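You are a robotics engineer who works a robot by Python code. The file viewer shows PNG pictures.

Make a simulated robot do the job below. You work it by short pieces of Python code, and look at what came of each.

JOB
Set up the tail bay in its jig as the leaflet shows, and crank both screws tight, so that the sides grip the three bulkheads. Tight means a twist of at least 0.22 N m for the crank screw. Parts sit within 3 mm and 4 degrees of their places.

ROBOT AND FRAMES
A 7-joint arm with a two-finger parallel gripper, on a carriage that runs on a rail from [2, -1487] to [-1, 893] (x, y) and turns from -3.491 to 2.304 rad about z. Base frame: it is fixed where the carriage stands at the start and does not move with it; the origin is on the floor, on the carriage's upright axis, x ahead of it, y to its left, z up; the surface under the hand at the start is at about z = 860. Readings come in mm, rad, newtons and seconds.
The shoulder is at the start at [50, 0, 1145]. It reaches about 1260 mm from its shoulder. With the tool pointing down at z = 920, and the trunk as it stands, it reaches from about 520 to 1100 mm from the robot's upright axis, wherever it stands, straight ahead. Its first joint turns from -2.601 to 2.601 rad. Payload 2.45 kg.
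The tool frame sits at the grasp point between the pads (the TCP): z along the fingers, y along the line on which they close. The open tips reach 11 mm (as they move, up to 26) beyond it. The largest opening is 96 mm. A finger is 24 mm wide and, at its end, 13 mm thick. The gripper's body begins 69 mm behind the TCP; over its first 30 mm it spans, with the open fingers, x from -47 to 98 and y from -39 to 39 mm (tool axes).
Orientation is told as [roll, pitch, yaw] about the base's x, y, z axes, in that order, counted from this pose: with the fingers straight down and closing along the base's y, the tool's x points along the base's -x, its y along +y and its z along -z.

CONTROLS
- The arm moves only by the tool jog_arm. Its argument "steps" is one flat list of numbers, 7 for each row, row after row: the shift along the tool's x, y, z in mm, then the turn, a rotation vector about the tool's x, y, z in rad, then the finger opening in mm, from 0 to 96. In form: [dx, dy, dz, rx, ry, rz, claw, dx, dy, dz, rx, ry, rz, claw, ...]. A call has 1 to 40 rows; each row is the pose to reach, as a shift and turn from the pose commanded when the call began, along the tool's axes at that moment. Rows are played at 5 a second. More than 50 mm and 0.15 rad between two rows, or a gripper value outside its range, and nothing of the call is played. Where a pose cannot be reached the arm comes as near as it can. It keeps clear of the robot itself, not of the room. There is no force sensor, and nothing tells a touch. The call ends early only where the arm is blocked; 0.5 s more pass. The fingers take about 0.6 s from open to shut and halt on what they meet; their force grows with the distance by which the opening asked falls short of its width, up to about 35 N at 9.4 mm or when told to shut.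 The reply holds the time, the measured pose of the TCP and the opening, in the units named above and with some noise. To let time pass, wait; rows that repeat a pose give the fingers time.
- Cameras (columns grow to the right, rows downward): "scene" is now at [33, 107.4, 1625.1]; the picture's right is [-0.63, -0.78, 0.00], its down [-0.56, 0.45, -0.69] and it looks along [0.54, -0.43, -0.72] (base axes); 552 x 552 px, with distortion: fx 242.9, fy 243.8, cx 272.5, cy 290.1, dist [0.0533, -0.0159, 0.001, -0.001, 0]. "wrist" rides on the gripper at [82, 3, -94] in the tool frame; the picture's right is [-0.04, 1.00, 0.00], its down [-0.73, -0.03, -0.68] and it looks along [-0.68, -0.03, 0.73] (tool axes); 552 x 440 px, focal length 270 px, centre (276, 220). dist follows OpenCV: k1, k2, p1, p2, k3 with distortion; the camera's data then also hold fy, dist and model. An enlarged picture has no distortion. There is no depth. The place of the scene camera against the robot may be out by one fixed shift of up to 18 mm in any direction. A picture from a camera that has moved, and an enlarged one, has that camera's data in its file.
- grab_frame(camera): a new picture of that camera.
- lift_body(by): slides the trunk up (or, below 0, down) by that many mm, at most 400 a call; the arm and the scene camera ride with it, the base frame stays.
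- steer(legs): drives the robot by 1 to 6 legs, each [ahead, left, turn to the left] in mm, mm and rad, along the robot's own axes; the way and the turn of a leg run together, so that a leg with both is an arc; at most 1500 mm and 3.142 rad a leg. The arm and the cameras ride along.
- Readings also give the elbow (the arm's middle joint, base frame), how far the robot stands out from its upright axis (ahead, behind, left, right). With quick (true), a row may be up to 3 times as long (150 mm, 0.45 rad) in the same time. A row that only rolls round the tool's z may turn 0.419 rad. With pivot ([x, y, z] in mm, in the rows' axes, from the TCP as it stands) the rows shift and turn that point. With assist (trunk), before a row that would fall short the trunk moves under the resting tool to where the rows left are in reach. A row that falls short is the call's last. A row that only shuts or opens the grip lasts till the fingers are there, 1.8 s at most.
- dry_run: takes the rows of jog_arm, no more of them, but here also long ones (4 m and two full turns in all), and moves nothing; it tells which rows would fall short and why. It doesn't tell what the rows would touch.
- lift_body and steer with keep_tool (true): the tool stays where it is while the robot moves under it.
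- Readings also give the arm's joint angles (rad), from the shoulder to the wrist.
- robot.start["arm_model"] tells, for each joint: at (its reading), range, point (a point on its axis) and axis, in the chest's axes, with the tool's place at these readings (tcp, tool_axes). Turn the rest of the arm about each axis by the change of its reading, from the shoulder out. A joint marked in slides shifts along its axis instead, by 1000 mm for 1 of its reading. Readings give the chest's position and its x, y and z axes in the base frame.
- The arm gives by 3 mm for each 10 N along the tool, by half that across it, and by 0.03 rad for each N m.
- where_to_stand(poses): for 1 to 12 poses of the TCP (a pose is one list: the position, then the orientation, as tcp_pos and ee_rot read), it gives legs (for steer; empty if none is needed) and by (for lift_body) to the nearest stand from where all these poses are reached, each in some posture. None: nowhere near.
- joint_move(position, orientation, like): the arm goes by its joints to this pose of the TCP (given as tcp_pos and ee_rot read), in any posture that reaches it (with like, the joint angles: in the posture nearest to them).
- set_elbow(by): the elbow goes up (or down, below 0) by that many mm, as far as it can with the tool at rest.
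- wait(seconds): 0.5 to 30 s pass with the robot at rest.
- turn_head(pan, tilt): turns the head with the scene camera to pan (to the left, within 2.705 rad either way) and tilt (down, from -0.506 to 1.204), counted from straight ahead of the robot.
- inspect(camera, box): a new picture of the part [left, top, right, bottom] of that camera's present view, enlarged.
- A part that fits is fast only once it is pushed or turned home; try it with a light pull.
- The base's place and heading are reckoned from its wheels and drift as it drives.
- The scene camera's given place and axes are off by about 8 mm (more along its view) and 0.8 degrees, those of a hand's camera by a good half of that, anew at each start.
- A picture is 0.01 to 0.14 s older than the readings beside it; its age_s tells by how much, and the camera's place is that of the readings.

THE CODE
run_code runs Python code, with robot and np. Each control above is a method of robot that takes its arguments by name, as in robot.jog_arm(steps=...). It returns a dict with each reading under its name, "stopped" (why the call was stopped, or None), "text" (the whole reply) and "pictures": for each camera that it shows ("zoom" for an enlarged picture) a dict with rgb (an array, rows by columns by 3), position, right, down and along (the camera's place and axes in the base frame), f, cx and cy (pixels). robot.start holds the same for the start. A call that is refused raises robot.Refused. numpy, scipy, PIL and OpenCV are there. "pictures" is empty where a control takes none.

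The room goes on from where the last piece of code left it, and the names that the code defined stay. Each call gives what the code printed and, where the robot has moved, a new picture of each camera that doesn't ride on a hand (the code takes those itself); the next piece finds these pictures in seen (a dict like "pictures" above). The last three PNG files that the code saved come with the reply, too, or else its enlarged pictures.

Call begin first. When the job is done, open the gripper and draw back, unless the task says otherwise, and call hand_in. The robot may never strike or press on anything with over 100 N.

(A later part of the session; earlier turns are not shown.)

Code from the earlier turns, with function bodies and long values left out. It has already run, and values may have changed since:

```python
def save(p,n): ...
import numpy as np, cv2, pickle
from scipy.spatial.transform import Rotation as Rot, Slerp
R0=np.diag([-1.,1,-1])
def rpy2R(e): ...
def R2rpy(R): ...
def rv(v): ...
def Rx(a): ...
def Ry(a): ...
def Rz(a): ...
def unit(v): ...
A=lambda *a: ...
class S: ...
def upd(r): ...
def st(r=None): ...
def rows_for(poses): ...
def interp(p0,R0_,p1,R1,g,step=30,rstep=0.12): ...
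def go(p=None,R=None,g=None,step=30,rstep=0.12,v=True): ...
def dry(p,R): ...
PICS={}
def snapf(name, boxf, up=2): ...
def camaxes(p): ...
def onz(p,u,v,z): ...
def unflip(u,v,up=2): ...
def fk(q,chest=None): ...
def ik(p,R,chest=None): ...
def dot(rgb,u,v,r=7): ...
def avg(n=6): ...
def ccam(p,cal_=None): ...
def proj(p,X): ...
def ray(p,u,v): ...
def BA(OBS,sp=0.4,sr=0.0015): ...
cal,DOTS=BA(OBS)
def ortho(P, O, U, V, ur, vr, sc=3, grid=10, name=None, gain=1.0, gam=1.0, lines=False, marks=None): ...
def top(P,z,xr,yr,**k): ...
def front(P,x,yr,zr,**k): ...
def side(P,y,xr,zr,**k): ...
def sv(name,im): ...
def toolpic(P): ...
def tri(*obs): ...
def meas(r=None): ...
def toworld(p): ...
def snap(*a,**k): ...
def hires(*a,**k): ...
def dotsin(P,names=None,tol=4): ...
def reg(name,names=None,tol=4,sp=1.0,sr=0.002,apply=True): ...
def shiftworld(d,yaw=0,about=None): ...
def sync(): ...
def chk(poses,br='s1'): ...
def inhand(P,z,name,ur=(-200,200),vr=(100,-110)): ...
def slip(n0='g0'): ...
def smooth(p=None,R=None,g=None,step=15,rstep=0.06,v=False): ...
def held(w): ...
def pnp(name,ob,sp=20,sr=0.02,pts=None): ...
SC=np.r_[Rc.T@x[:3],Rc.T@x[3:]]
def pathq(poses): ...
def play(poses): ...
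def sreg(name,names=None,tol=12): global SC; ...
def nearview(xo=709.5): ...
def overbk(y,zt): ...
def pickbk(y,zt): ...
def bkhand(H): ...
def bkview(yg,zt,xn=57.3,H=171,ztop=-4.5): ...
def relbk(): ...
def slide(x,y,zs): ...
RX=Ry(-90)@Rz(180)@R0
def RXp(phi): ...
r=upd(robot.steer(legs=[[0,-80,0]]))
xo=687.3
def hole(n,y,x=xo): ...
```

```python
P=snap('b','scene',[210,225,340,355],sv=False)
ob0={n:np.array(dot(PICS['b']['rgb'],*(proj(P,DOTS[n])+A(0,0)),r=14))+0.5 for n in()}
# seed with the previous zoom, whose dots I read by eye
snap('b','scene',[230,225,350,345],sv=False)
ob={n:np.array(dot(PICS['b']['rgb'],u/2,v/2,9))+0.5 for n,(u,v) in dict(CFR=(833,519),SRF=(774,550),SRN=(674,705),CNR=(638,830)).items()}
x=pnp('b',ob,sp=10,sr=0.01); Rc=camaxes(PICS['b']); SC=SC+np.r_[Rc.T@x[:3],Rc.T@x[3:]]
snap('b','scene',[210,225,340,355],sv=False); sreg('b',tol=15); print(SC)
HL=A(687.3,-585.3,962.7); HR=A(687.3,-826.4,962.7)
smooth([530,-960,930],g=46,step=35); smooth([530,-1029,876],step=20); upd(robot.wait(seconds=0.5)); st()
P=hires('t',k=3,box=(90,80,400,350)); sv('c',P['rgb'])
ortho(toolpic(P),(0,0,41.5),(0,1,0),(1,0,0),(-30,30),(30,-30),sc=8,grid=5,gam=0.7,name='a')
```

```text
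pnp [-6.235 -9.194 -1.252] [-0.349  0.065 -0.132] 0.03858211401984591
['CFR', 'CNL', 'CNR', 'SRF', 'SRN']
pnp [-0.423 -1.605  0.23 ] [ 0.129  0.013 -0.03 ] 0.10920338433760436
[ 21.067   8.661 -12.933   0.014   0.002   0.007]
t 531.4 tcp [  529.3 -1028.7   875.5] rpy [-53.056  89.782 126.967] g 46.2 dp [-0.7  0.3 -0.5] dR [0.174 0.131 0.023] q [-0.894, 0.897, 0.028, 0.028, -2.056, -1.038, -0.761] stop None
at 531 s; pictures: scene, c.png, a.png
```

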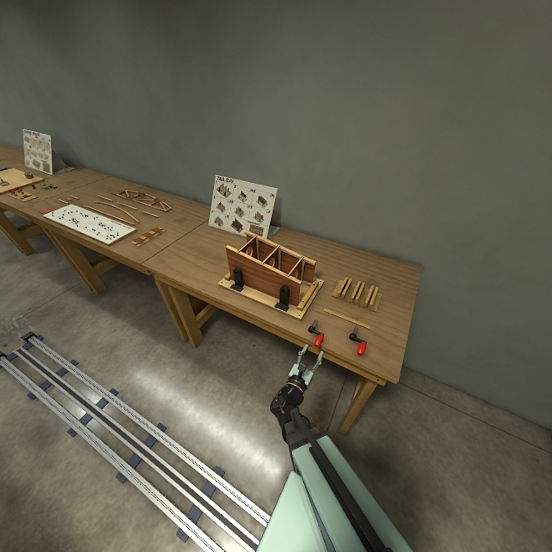

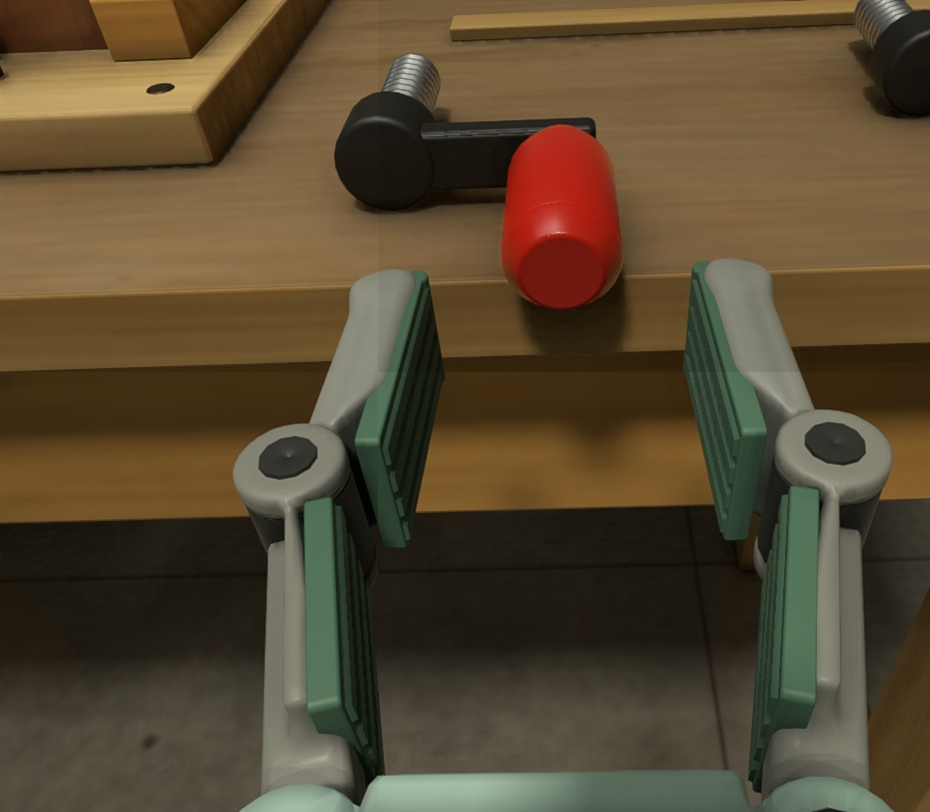

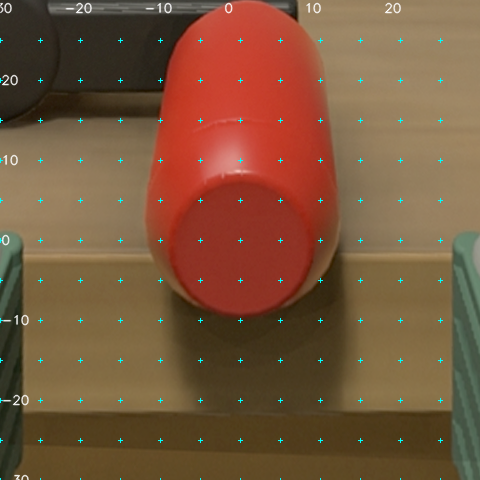

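```python
smooth([590,-1029,876],g=38,step=12); go(g=28,v=False); go(g=0,v=False); upd(robot.wait(seconds=0.8)); st(); hires('k0',k=3,box=(90,80,400,350))
smooth([590,-1029,895],step=5); upd(robot.wait(seconds=1)); st(); hires('k1',k=3,box=(90,80,400,350))
sv('a',PICS['k0']['rgb']//2+PICS['k1']['rgb']//2)
smooth([560,-1000,905],step=12); held(25.4); smooth([540,-900,930],step=20); upd(robot.wait(seconds=0.5)); st()
P=hires('k2',k=4,box=(130,100,340,330)); sv('c',P['rgb'])
```

```text
t 535.4 tcp [  588.3 -1028.5   874.4] rpy [-48.587  89.84  131.437] g 26.0 dp [-1.7  0.5 -1.6] dR [0.12  0.106 0.023] q [-0.791, 0.944, 0.045, 0.045, -2.119, -0.946, -0.761] stop None
t 537.9 tcp [  590.2 -1028.1   893.3] rpy [-21.085  89.897 158.938] g 26.0 dp [ 0.2  0.9 -1.7] dR [0.037 0.096 0.023] q [-0.791, 0.974, 0.04, 0.04, -2.098, -0.929, -0.794] stop None
t 541.9 tcp [ 540.4 -900.2  927.8] rpy [-19.939  89.84  160.084] g 26.0 dp [ 0.4 -0.2 -2.2] dR [0.055 0.151 0.023] q [-1.038, 1.089, 0.061, 0.061, -1.848, -1.08, -1.019] stop None
at 542 s; pictures: scene, a.png, c.png
```

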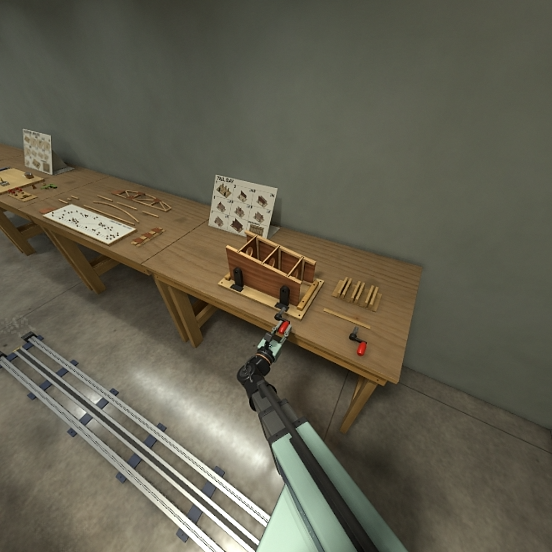

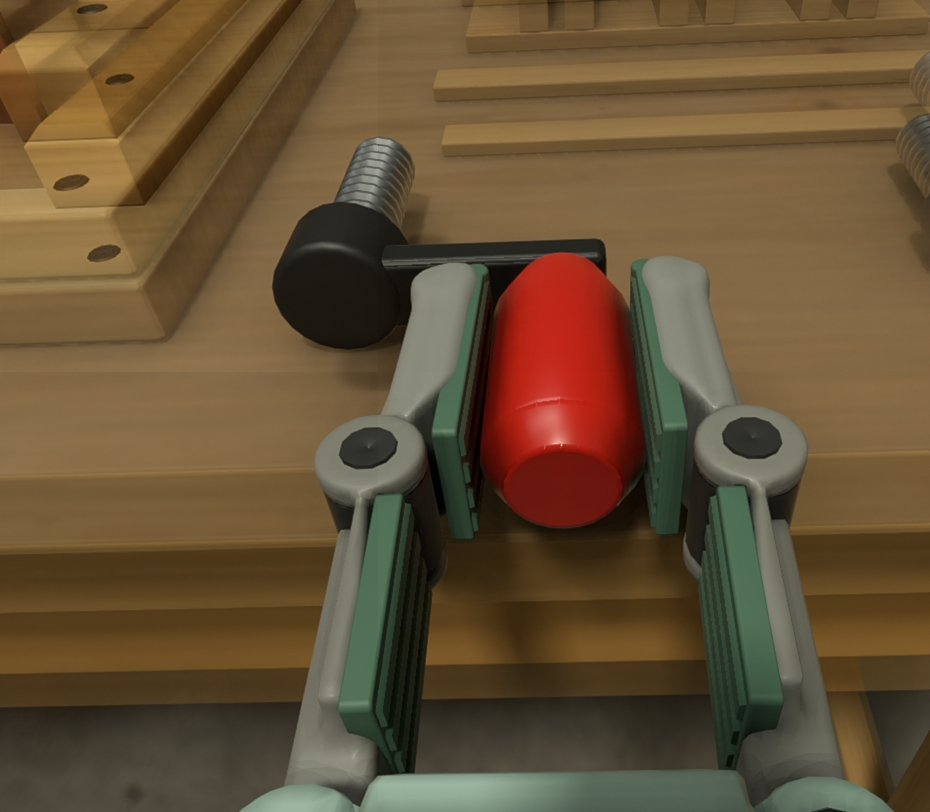

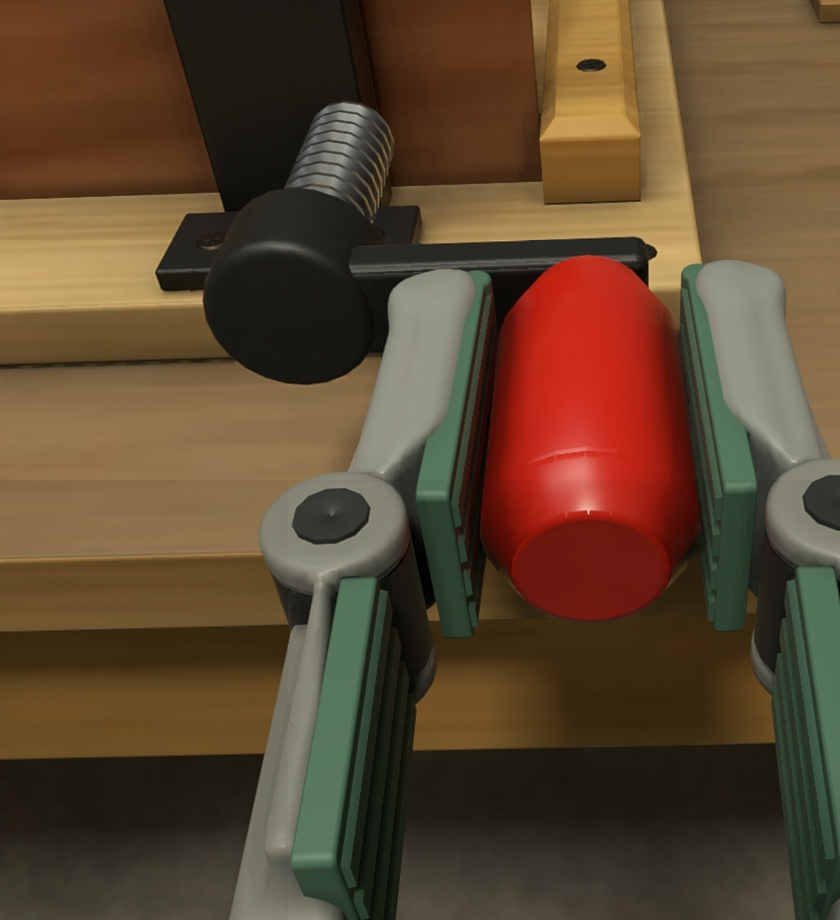

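```python
def circ(im,c,r,ur,vr,sc,col=(255,255,0)):
    x=abs(c[0]-ur[0])*sc; y=abs(c[1]-vr[0])*sc
    for a in np.arange(0,360,12): cv2.circle(im,(int(x+r*sc*np.cos(np.radians(a))),int(y+r*sc*np.sin(np.radians(a)))),1,col,-1)
    return im
def crankhand(n,zh=36,cx=-1.3,cy=-44.8):
    Q=toolpic(PICS[n]); ims=[]
    for z,c,r in ((zh-53.5,(0.4,cx),9),(zh,(cy,cx),13),(zh+61,(cy,cx),8)):
        ur=(round(c[0]/5)*5-20,round(c[0]/5)*5+20); vr=(20,-20)
        ims.append(circ(ortho(Q,(0,0,z),(0,1,0),(1,0,0),ur,vr,sc=12,grid=5,gam=0.6),c,r,ur,vr,12))
    sv('a',np.hstack(ims))
crankhand('k2')
```

```text
at 542 s; pictures: a.png
```

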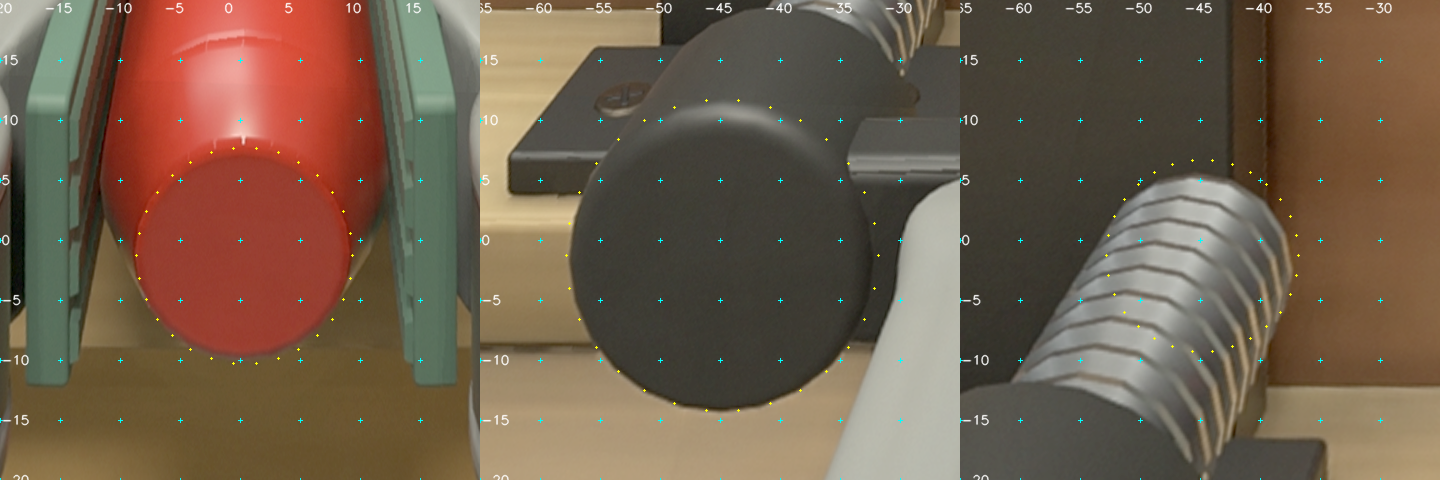

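```python
S.off=A(0.5,0.2,2.0); S.c=A(-1.5,-45,97)
def cpose(H,xt,phi):
    R=RXp(phi); return A(xt,H[1],H[2])-R@S.c+S.off,R
def cmove(H,xt,phi,dphi=5,dx=3):
    n=int(max(1,np.ceil(abs(phi-S.phi)/dphi),np.ceil(abs(xt-S.xt)/dx)))
    play([cpose(H,S.xt+(xt-S.xt)*k/n,S.phi+(phi-S.phi)*k/n)+(S.g,) for k in range(1,n+1)]); S.phi=phi; S.xt=xt
def ctip():
    p,R=meas(); return p+R@S.c
def holeview(H,name,xt):
    P=hires('t',k=6,box=(150,80,300,230)); Q=toolpic(P)
    zf=S.c[2]+H[0]-xt; ur=(-70,-20); vr=(25,-25)
    a=circ(ortho(Q,(0,0,zf),(0,1,0),(1,0,0),ur,vr,sc=10,grid=5,gam=0.5,gain=1.3),S.c[1::-1],8.3,ur,vr,10)
    snap('b','scene',[215,255,307,347],sv=False)
    b=front('b',H[0],(H[1]+25,H[1]-25),(H[2]-25,H[2]+25),sc=10,grid=5,gam=0.5,gain=1.3)
    print('tip by readings',ctip()); return np.hstack([a,b])
smooth([560,-700,966],step=25); p,R=cpose(HL,675,0); smooth(p,R,step=20); S.phi=0; S.xt=675
cmove(HL,683,0); upd(robot.wait(seconds=0.5)); st(); a=holeview(HL,'a',683)
cmove(HL,683,-84); upd(robot.wait(seconds=0.5)); st(); b=holeview(HL,'a',683); sv('a',np.vstack([a,b])); sv('c',cv2.resize(PICS['b']['rgb'],None,fx=2,fy=2))
```

```text
t 548.1 tcp [ 587.7 -630.5  965.5] rpy [-20.856  89.668 159.282] g 26.0 dp [ 1.2 -0.4 -0.7] dR [0.118 0.31  0.138] q [-1.173, 1.281, 0.175, 0.175, -1.696, -1.164, -1.255] stop None
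tip by readings [ 684.582 -585.263  963.567]
t 552.5 tcp [ 585.8 -589.  1008.5] rpy [ 90.298   6.245 -90.241] g 26.0 dp [-0.7   -0.688 -1.11 ] dR [ 0.245 -0.297 -0.273] q [-1.194, 1.342, 0.188, 0.188, -1.67, -1.185, -2.784] stop None
tip by readings [ 683.046 -586.06   964.106]
at 552 s; pictures: scene, a.png, c.png
```

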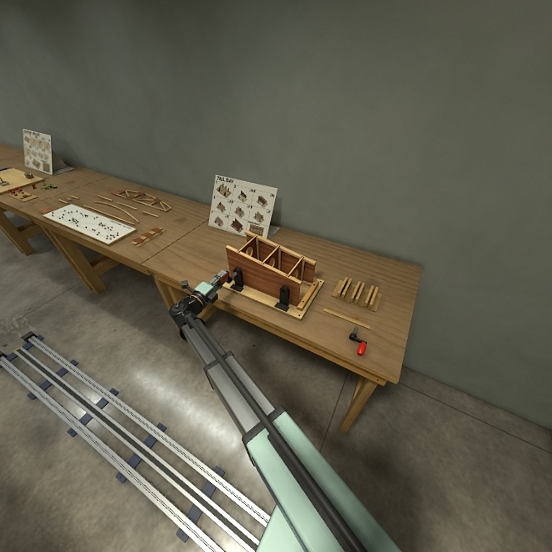

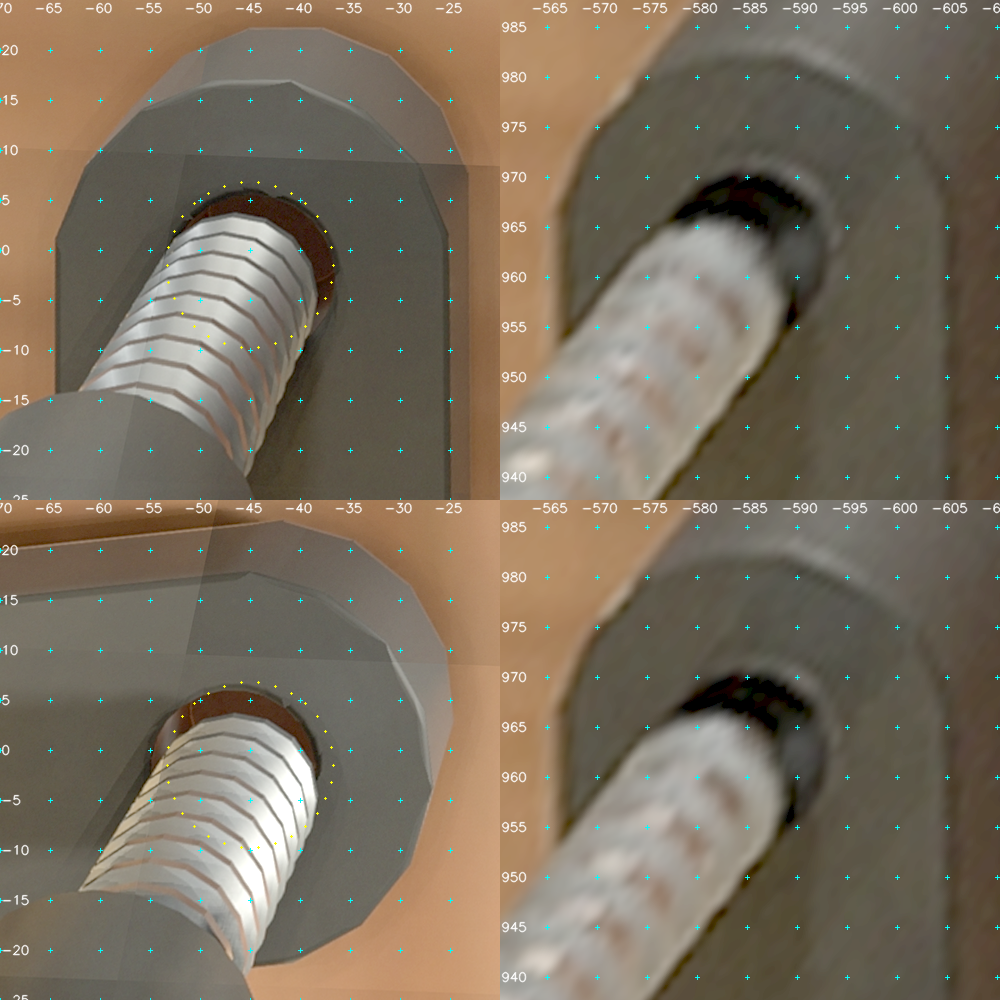

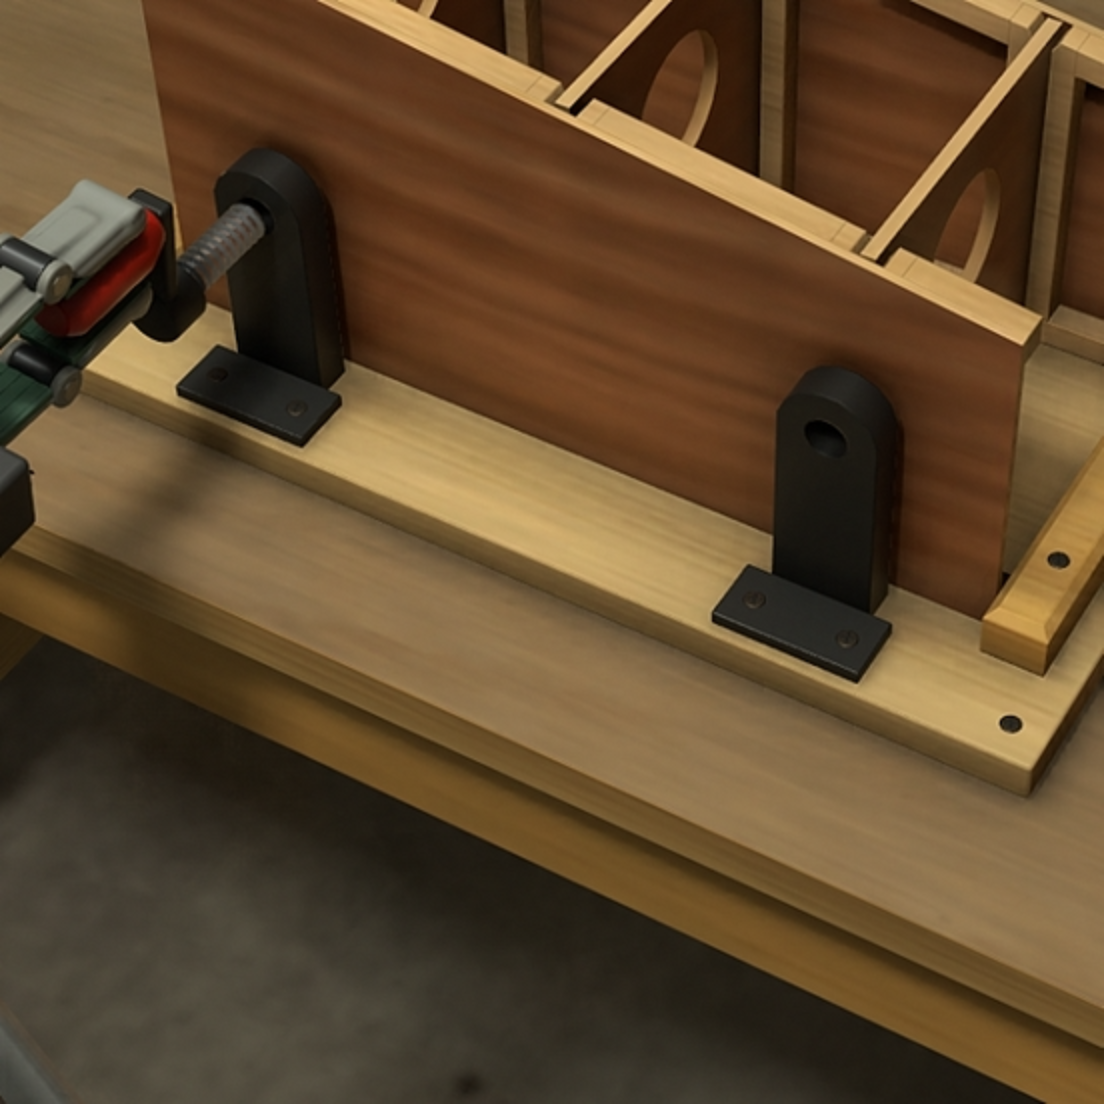

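```python
S.off=A(0.3,0.2,0.8)
for xt in (684,686,687.5,689,690.5,692):
    cmove(HL,xt,-84,dx=1); upd(robot.wait(seconds=0.5)); t=ctip(); print(xt,t,S.last['joint angles'])
    if xt-t[0]>2.5: break
a=holeview(HL,'a',S.xt); sv('a',a); sv('c',cv2.resize(PICS['b']['rgb'],None,fx=2,fy=2))
```

```text
684 [ 685.046 -585.16   963.906] [-1.192, 1.342, 0.188, 0.188, -1.67, -1.183, -2.784]
686 [ 687.246 -584.415  963.71 ] [-1.192, 1.342, 0.188, 0.188, -1.67, -1.183, -2.782]
687.5 [ 688.646 -583.915  963.51 ] [-1.189, 1.342, 0.188, 0.19, -1.672, -1.18, -2.782]
689 [ 689.646 -586.315  961.81 ] [-1.189, 1.342, 0.188, 0.188, -1.672, -1.18, -2.782]
690.5 [ 691.435 -585.137  962.303] [-1.185, 1.342, 0.19, 0.19, -1.674, -1.176, -2.782]
692 [ 691.346 -585.06   962.106] [-1.185, 1.342, 0.19, 0.19, -1.672, -1.176, -2.782]
tip by readings [ 691.346 -585.06   962.106]
at 559 s; pictures: scene, a.png, c.png
```

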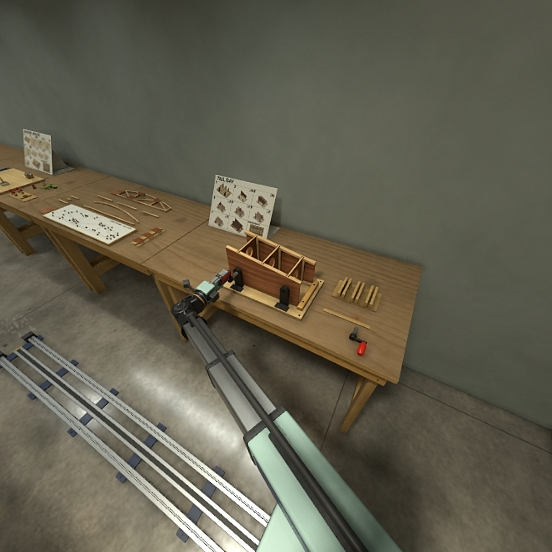

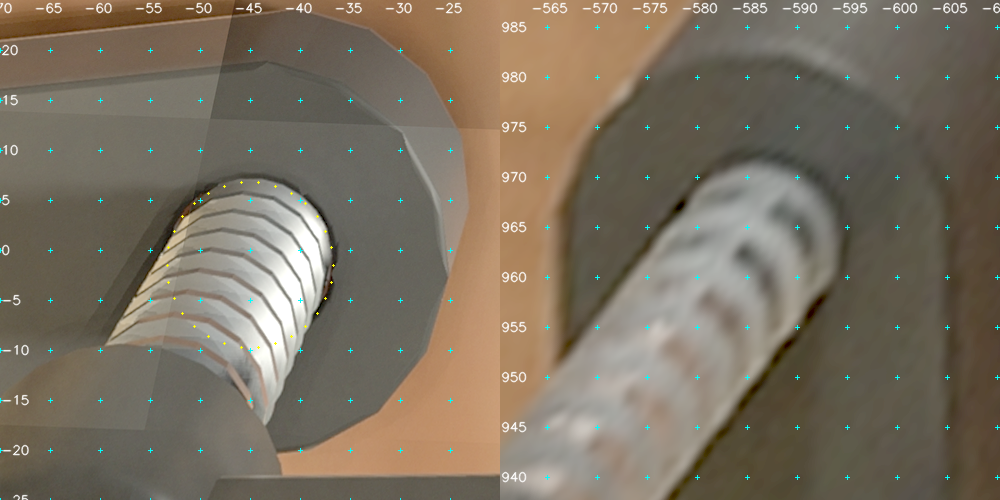

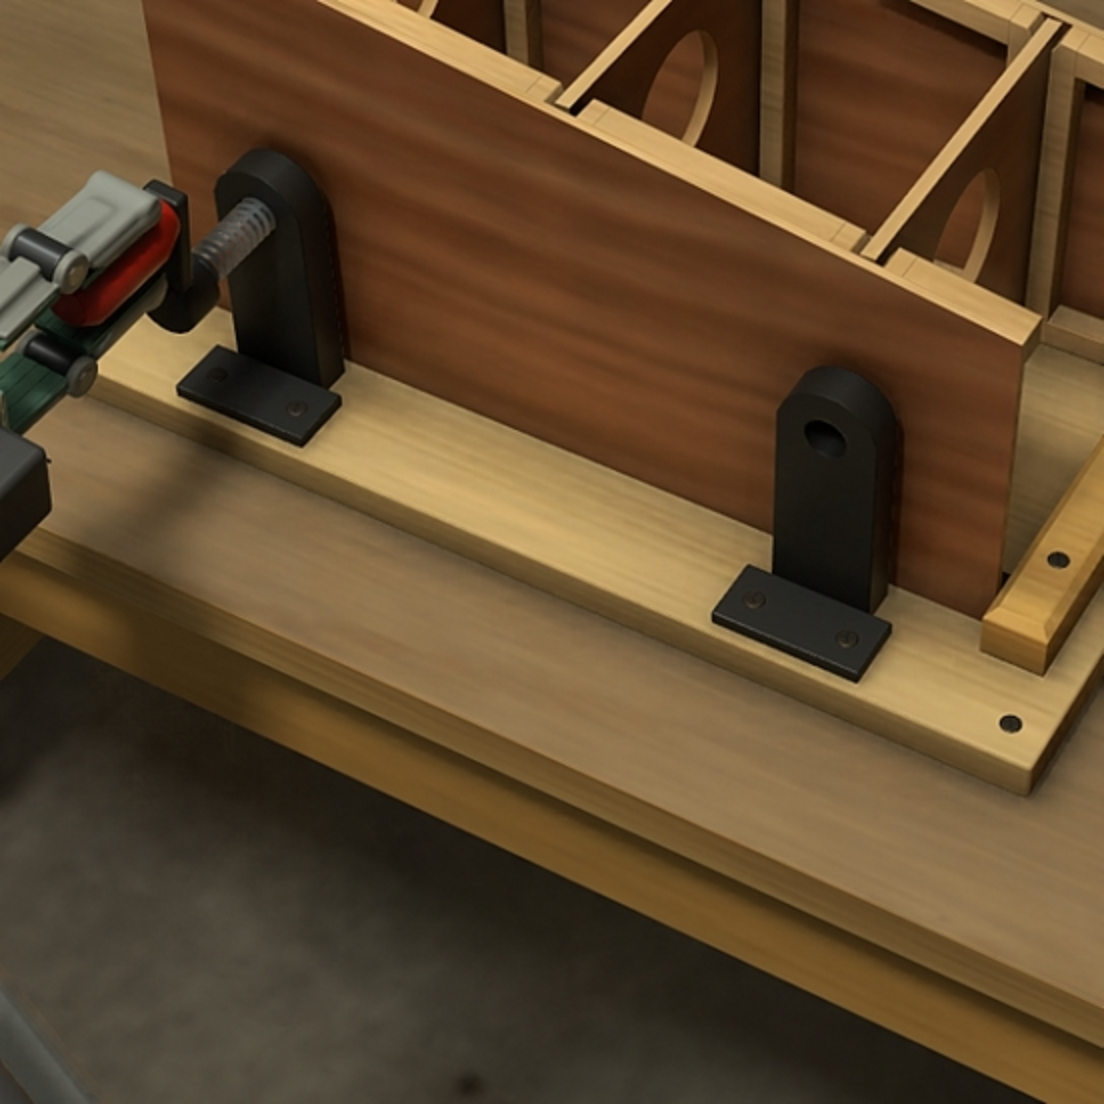

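```python
def depth(show=None):
    # axial place of the bracket face in the tool frame, from the outline of the bracket's round head (radius 19.6 about the screw)
    P=snap('t','wrist',[170,110,280,198],sv=False); Q=toolpic(P); im=cv2.GaussianBlur(P['rgb'].astype(np.float32),(0,0),1.0)
    g=im.sum(2); best=[]
    an=np.radians(np.arange(-35,70,3)); d=np.stack([np.cos(an),np.sin(an),0*an],1)
    zs=np.arange(60,106,0.1)
    for z in zs:
        c=A(S.c[0],S.c[1],z); f=lambda r:cv2.remap(g,*(np.moveaxis(proj(Q,c+r*d)[None].astype(np.float32)-0.5,-1,0)),cv2.INTER_LINEAR)[0]
        best.append(np.mean(np.log(f(7.3)+10)-np.log(np.minimum(f(8.4),f(9.0))+10)))
    best=np.array(best); z=zs[np.argmax(best)]
    if show: sv(show,circ(ortho(Q,(0,0,z),(0,1,0),(1,0,0),(-65,-25),(20,-20),sc=12,grid=5,gam=0.5),S.c[1::-1],8.3,(-65,-25),(20,-20),12))
    return z
def patch():
    P=snap('b','scene',[205,245,297,337],sv=False); return P
def track(P0,P1,X):
    u,v=proj(P0,X); u,v=int(u),int(v); w=lambda P:cv2.cvtColor(P['rgb'][v-16:v+16,u-22:u+22],cv2.COLOR_RGB2GRAY).astype(np.float32)
    cc,M=cv2.findTransformECC(w(P0),w(P1),np.eye(2,3,dtype=np.float32),cv2.MOTION_TRANSLATION)
    e=proj(P0,X+A(1,0,0))-proj(P0,X); return M[:,2]@e/(e@e),cc
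P0=patch(); tot=0; print(depth('a'))
for xt in (693,694,695,696):
    X=meas()[0]+A(10,0,15)
    cmove(HL,xt,-84,dx=1); upd(robot.wait(seconds=0.5)); P1=patch(); d,cc=track(P0,P1,X); tot+=d; P0=P1; print(xt,ctip(),round(d,2),round(cc,3),round(tot,2),round(depth('c'),2))
    if (xt-692)-tot>1.8: break
```

```text
93.50000000000048
693 [ 691.346 -585.06   962.206] 0.29 0.987 0.29 93.5
694 [ 691.262 -585.222  962.006] -0.05 0.997 0.24 92.2
695 [ 691.262 -585.222  962.006] -0.03 0.999 0.21 92.2
at 561 s; pictures: scene, a.png, c.png
```

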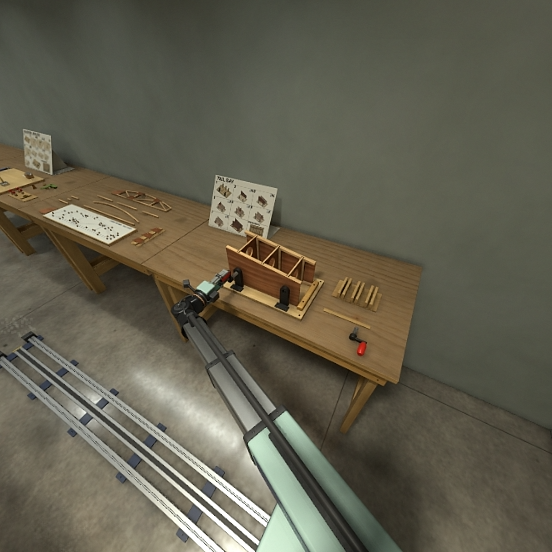

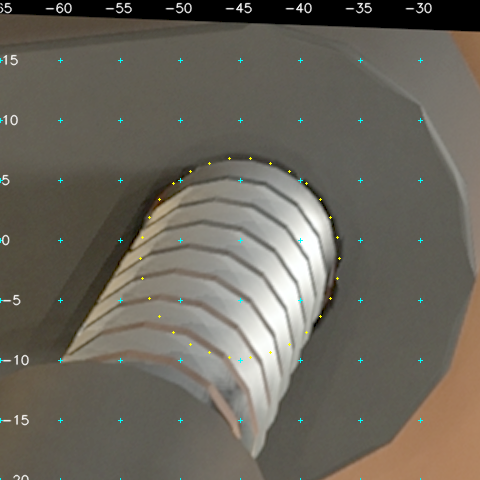

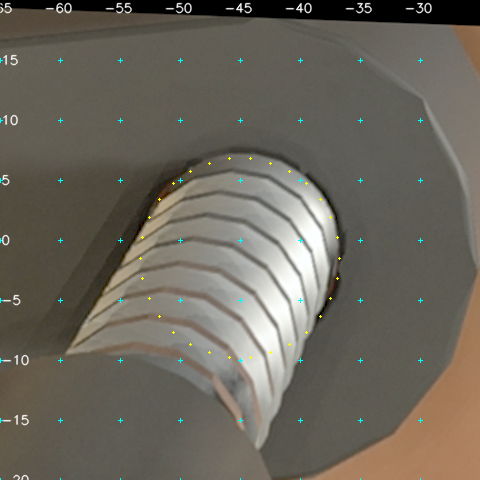

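```python
cmove(HL,693.2,-84,dx=1)
def turn(H,phi,dphi=5,v=True):
    cmove(H,S.xt+4*(phi-S.phi)/360,phi,dphi=dphi); upd(robot.wait(seconds=0.5))
    p,R=meas(); w=np.degrees(Rot.from_matrix(R@S.R.T).as_rotvec())
    if v: print('phi',phi,'cmd',round(S.xt,2),'tip',ctip(),'dR',w,'face',round(depth('a'),2),'q',S.last['joint angles'][4:],'g',S.last['gripper_width'])
for ph in (-45,0,45,90):
    turn(HL,ph)
    if S.xt-ctip()[0]>4.5: break
snap('b','scene',[205,245,297,337])
```

```text
phi -45 cmd 693.63 tip [ 690.436 -584.988  961.797] dR [-0.137 -0.089 -0.158] face 91.0 q [-1.682, -1.162, -2.086] g 26.0
phi 0 cmd 694.13 tip [ 692.717 -585.544  963.139] dR [ 0.329 -0.048 -0.149] face 90.1 q [-1.702, -1.159, -1.246] g 26.0
phi 45 cmd 694.63 tip [ 693.799 -587.168  963.021] dR [ 0.137 -0.049 -0.398] face 89.1 q [-1.714, -1.173, -0.429] g 26.0
phi 90 cmd 695.13 tip [ 693.74  -586.638  962.831] dR [ 0.344  0.045 -0.217] face 88.8 q [-1.707, -1.187, 0.36] g 26.0
at 573 s; pictures: scene, a.png, b.png
```

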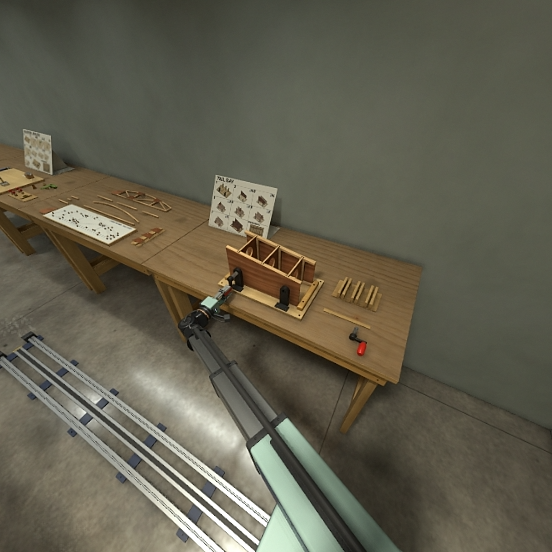

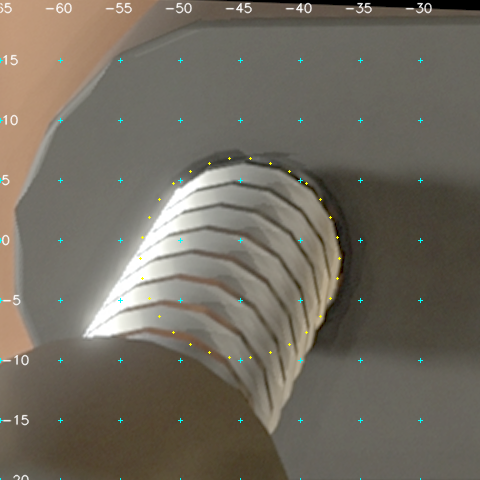

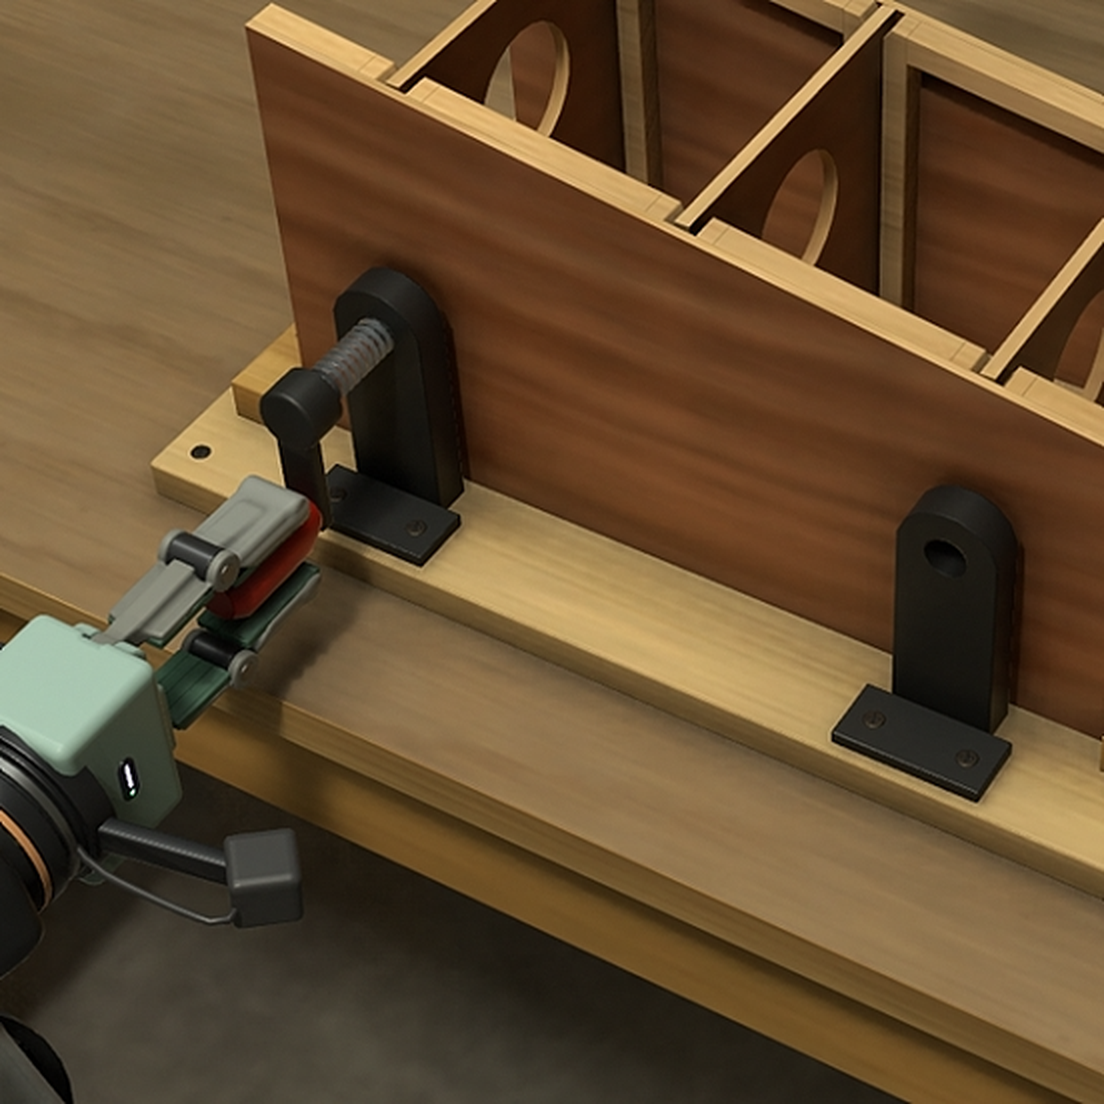

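```python
for ph in (135,180,230):
    turn(HL,ph)
    if abs(S.xt-ctip()[0])>4.5: break
x0=S.xt; t0=ctip()[0]
cmove(HL,t0-3,S.phi,dx=1); upd(robot.wait(seconds=0.6)); print('pull: cmd',S.xt,'tip',ctip(),'face',depth('c'))
cmove(HL,t0,S.phi,dx=1); upd(robot.wait(seconds=0.6)); print('rest: cmd',S.xt,'tip',ctip(),'face',depth())
snap('b','scene',[205,245,297,337])
```

```text
phi 135 cmd 695.63 tip [ 693.758 -587.249  962.846] dR [ 0.437  0.353 -0.261] face 88.7 q [-1.688, -1.194, 1.117] g 26.0
phi 180 cmd 696.13 tip [ 694.048 -586.006  961.724] dR [0.118 0.108 0.057] face 89.8 q [-1.677, -1.192, 1.861] g 26.0
phi 230 cmd 696.69 tip [ 694.703 -585.211  961.655] dR [0.007 0.079 0.094] face 89.5 q [-1.667, -1.18, 2.695] g 26.0
pull: cmd 691.7030286305535 tip [ 694.793 -585.186  961.703] face 89.50000000000043
rest: cmd 694.7030286305535 tip [ 694.703 -585.211  961.655] face 89.50000000000043
at 584 s; pictures: scene, a.png, c.png, b.png
```

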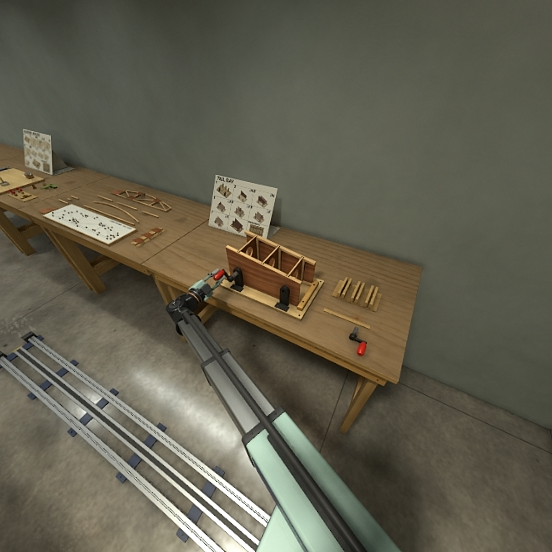

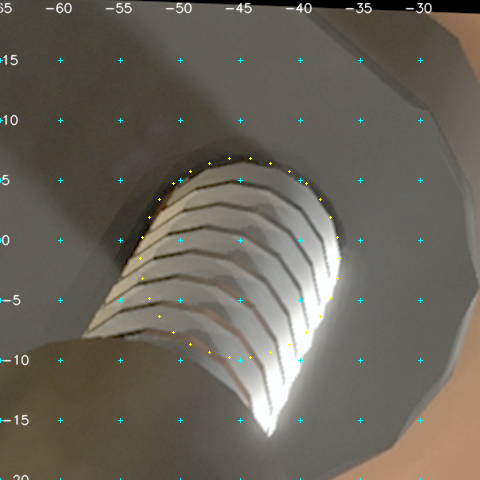

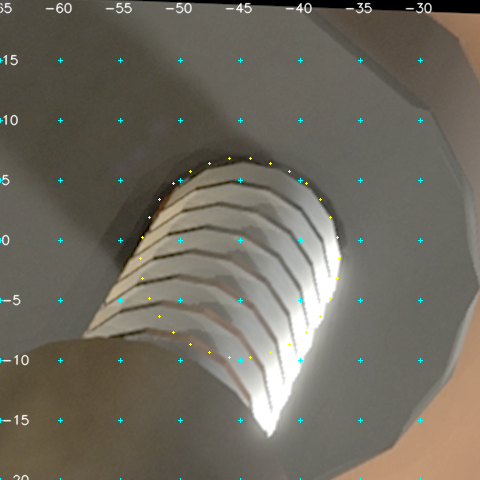

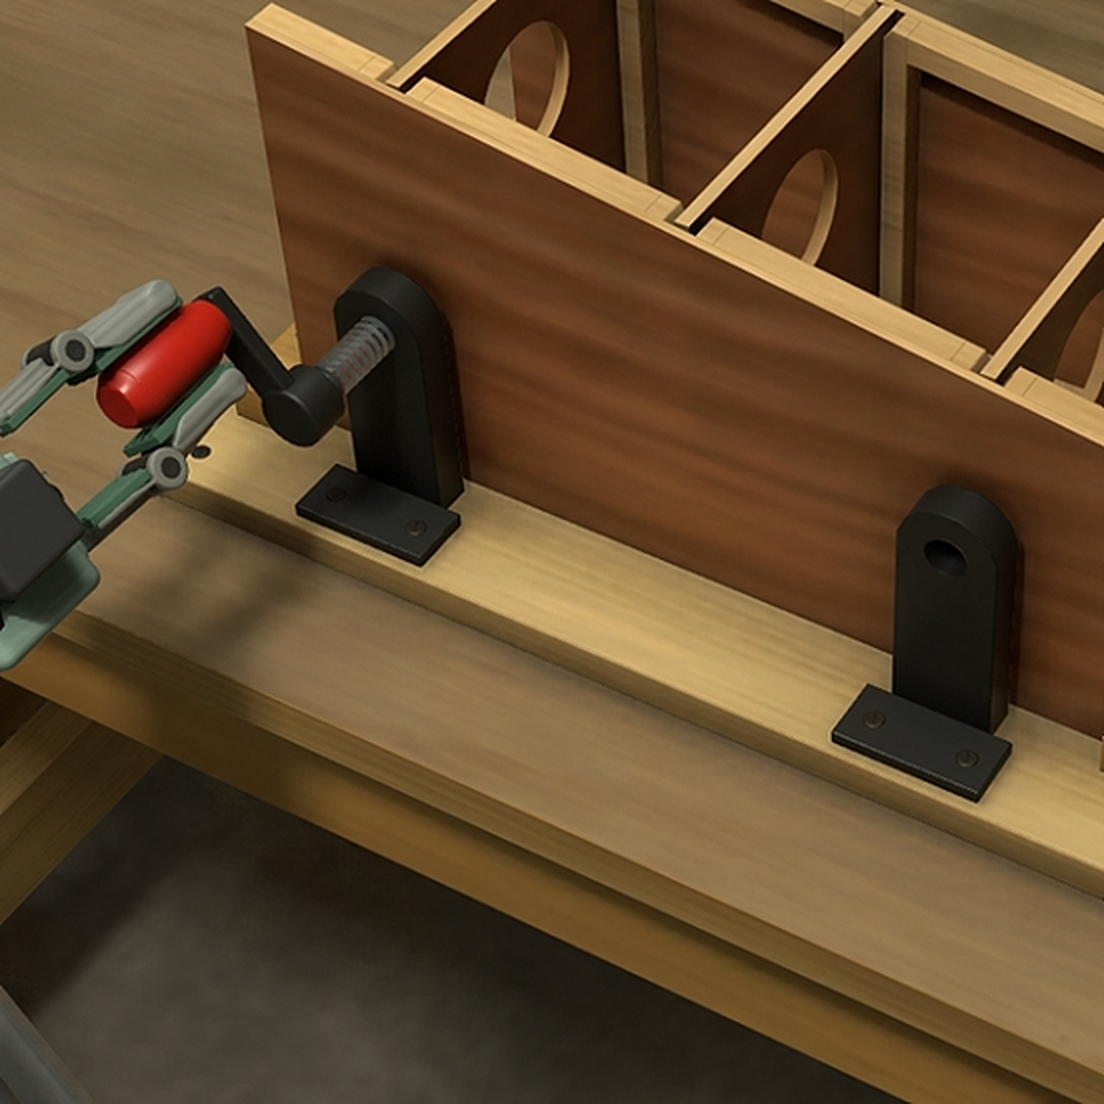

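```python
hires('k0',k=3,box=(90,80,400,350))
go(g=24,v=False); go(g=34,v=False); upd(robot.wait(seconds=1.5)); st(); hires('k1',k=3,box=(90,80,400,350))
sv('a',PICS['k0']['rgb']//2+PICS['k1']['rgb']//2); snap('b','scene',[205,245,297,337])
```

```text
t 587.1 tcp [ 597.6 -554.3  996.2] rpy [ 89.954 -40.05  -89.84 ] g 33.7 dp [-0.403  0.725 -0.808] dR [-0.05   0.035  0.131] q [-1.196, 1.339, 0.206, 0.206, -1.667, -1.18, 2.695] stop None
at 587 s; pictures: scene, a.png, b.png
```

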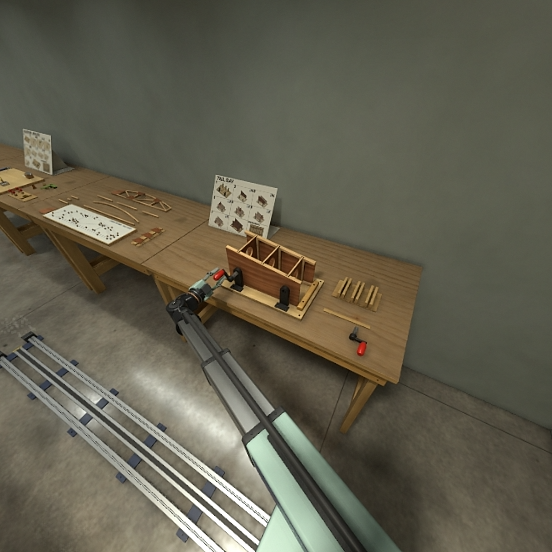

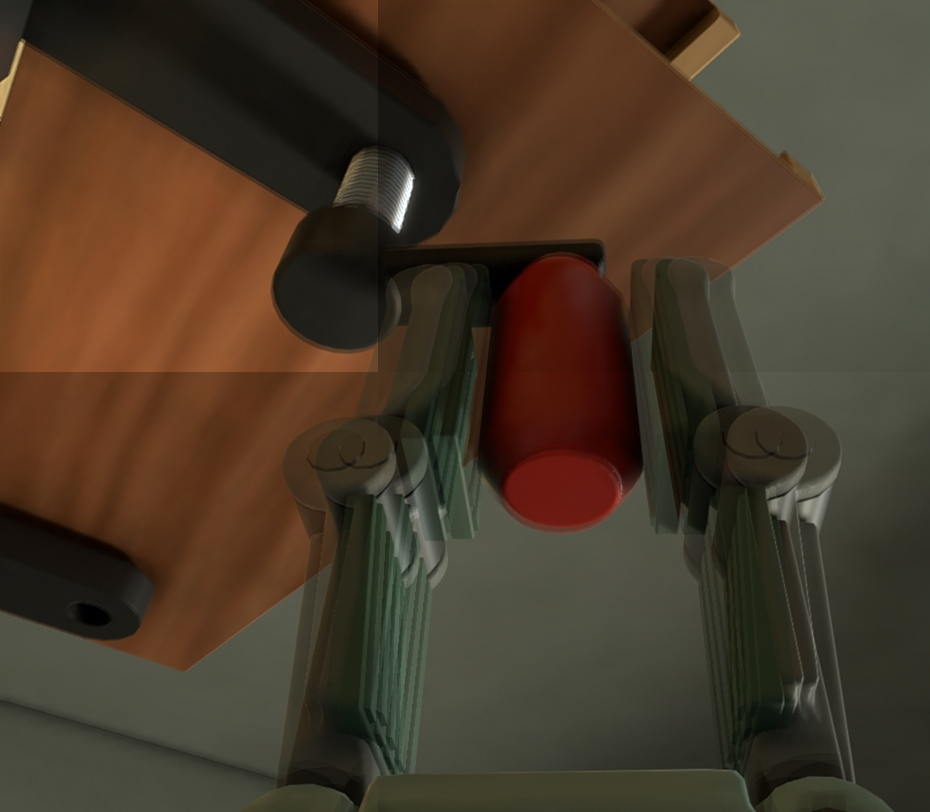

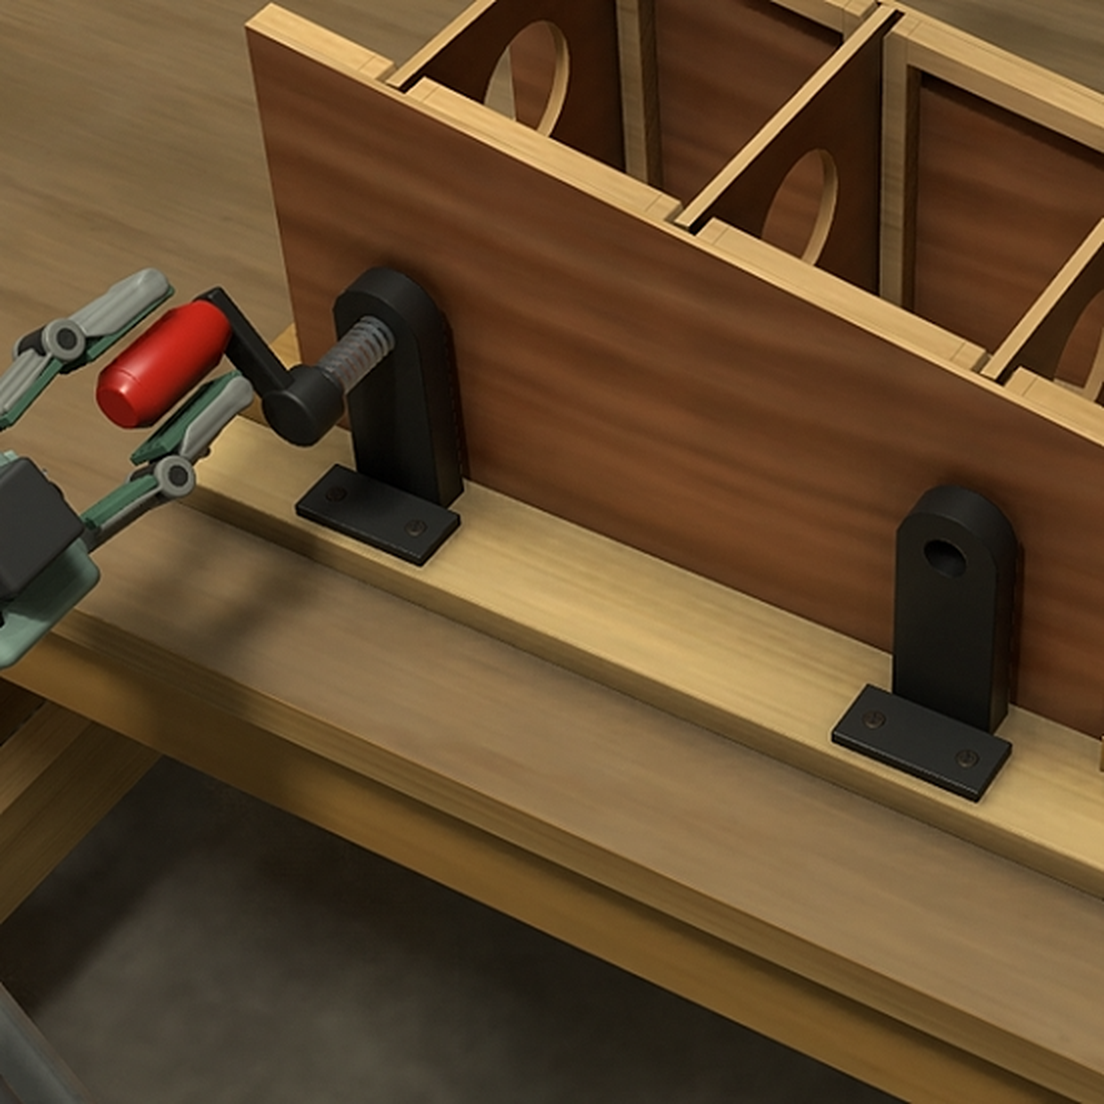

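```python
class K: pass
KL=K(); KL.H=HL; KL.th=230.25; KL.x0=691.3; KL.th0=-84; KL.lo=-80
RAD=45.2
def xtip(k,th=None): return k.x0+4*((k.th if th is None else th)-k.th0)/360
def hpose(k,th,phi,back=0):
    return A(xtip(k,th)-97-back,k.H[1],k.H[2])+RAD*Rx(th)@A(0,-1,0)+S.off, RXp(phi)
def rollto(k,phi,g=36):
    n=int(max(1,np.ceil(abs(phi-S.phi)/8))); p=hpose(k,k.th,phi)[0]
    if np.linalg.norm(p-S.p)>0.05: smooth(p,g=g,step=5)
    n=int(max(1,np.ceil(abs(phi-S.phi)/18)))
    play([(p,RXp(S.phi+(phi-S.phi)*i/n),g) for i in range(1,n+1)]); S.phi=phi
def grab(g=0):
    go(g=28,v=False); go(g=g,v=False); upd(robot.wait(seconds=0.5))
def letgo():
    go(g=24,v=False); go(g=36,v=False); upd(robot.wait(seconds=0.5))
def lag(k):
    p,R=meas(); w=np.degrees(Rot.from_matrix(R@S.R.T).as_rotvec()); d=p-S.p; t=Rx(k.th)@A(0,0,-1); r=Rx(k.th)@A(0,-1,0)
    return np.round([d@t,d@r,d[0],w[0]],2)
def crank(k,d,dth=6,v=True):
    n=int(max(1,np.ceil(abs(d)/dth)))
    play([hpose(k,k.th+d*i/n,S.phi+d*i/n)+(S.g,) for i in range(1,n+1)]); k.th+=d; S.phi+=d
    if v: print('th',round(k.th,1),'tip',round(xtip(k),2),'lag t,r,x,roll',lag(k),'g',S.last['gripper_width'],'q7',S.last['joint angles'][6])
def stroke(k,d=300):
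    rollto(k,k.lo); grab(); print('grab',S.last['gripper_width'],lag(k))
    n=int(np.ceil(d/100))
    for i in range(n):
        crank(k,d/n); l=lag(k)
        if abs(l[0])>3 or abs(l[2])>3.5 or abs(l[3])>1: raise RuntimeError('resistance')
    letgo()
stroke(KL); snap('a','scene',[205,245,297,337])
```

```text
grab 25.8 [ 0.19 -0.09  0.11  0.08]
th 330.2 tip 695.9 lag t,r,x,roll [-0.05  0.67 -0.6   0.04] g 25.8 q7 -0.932
th 430.2 tip 697.01 lag t,r,x,roll [ 0.24  1.04 -1.31  0.37] g 25.8 q7 0.89
th 530.2 tip 698.12 lag t,r,x,roll [-0.65 -0.55  0.78  0.1 ] g 25.8 q7 2.566
at 607 s; pictures: scene, a.png
```

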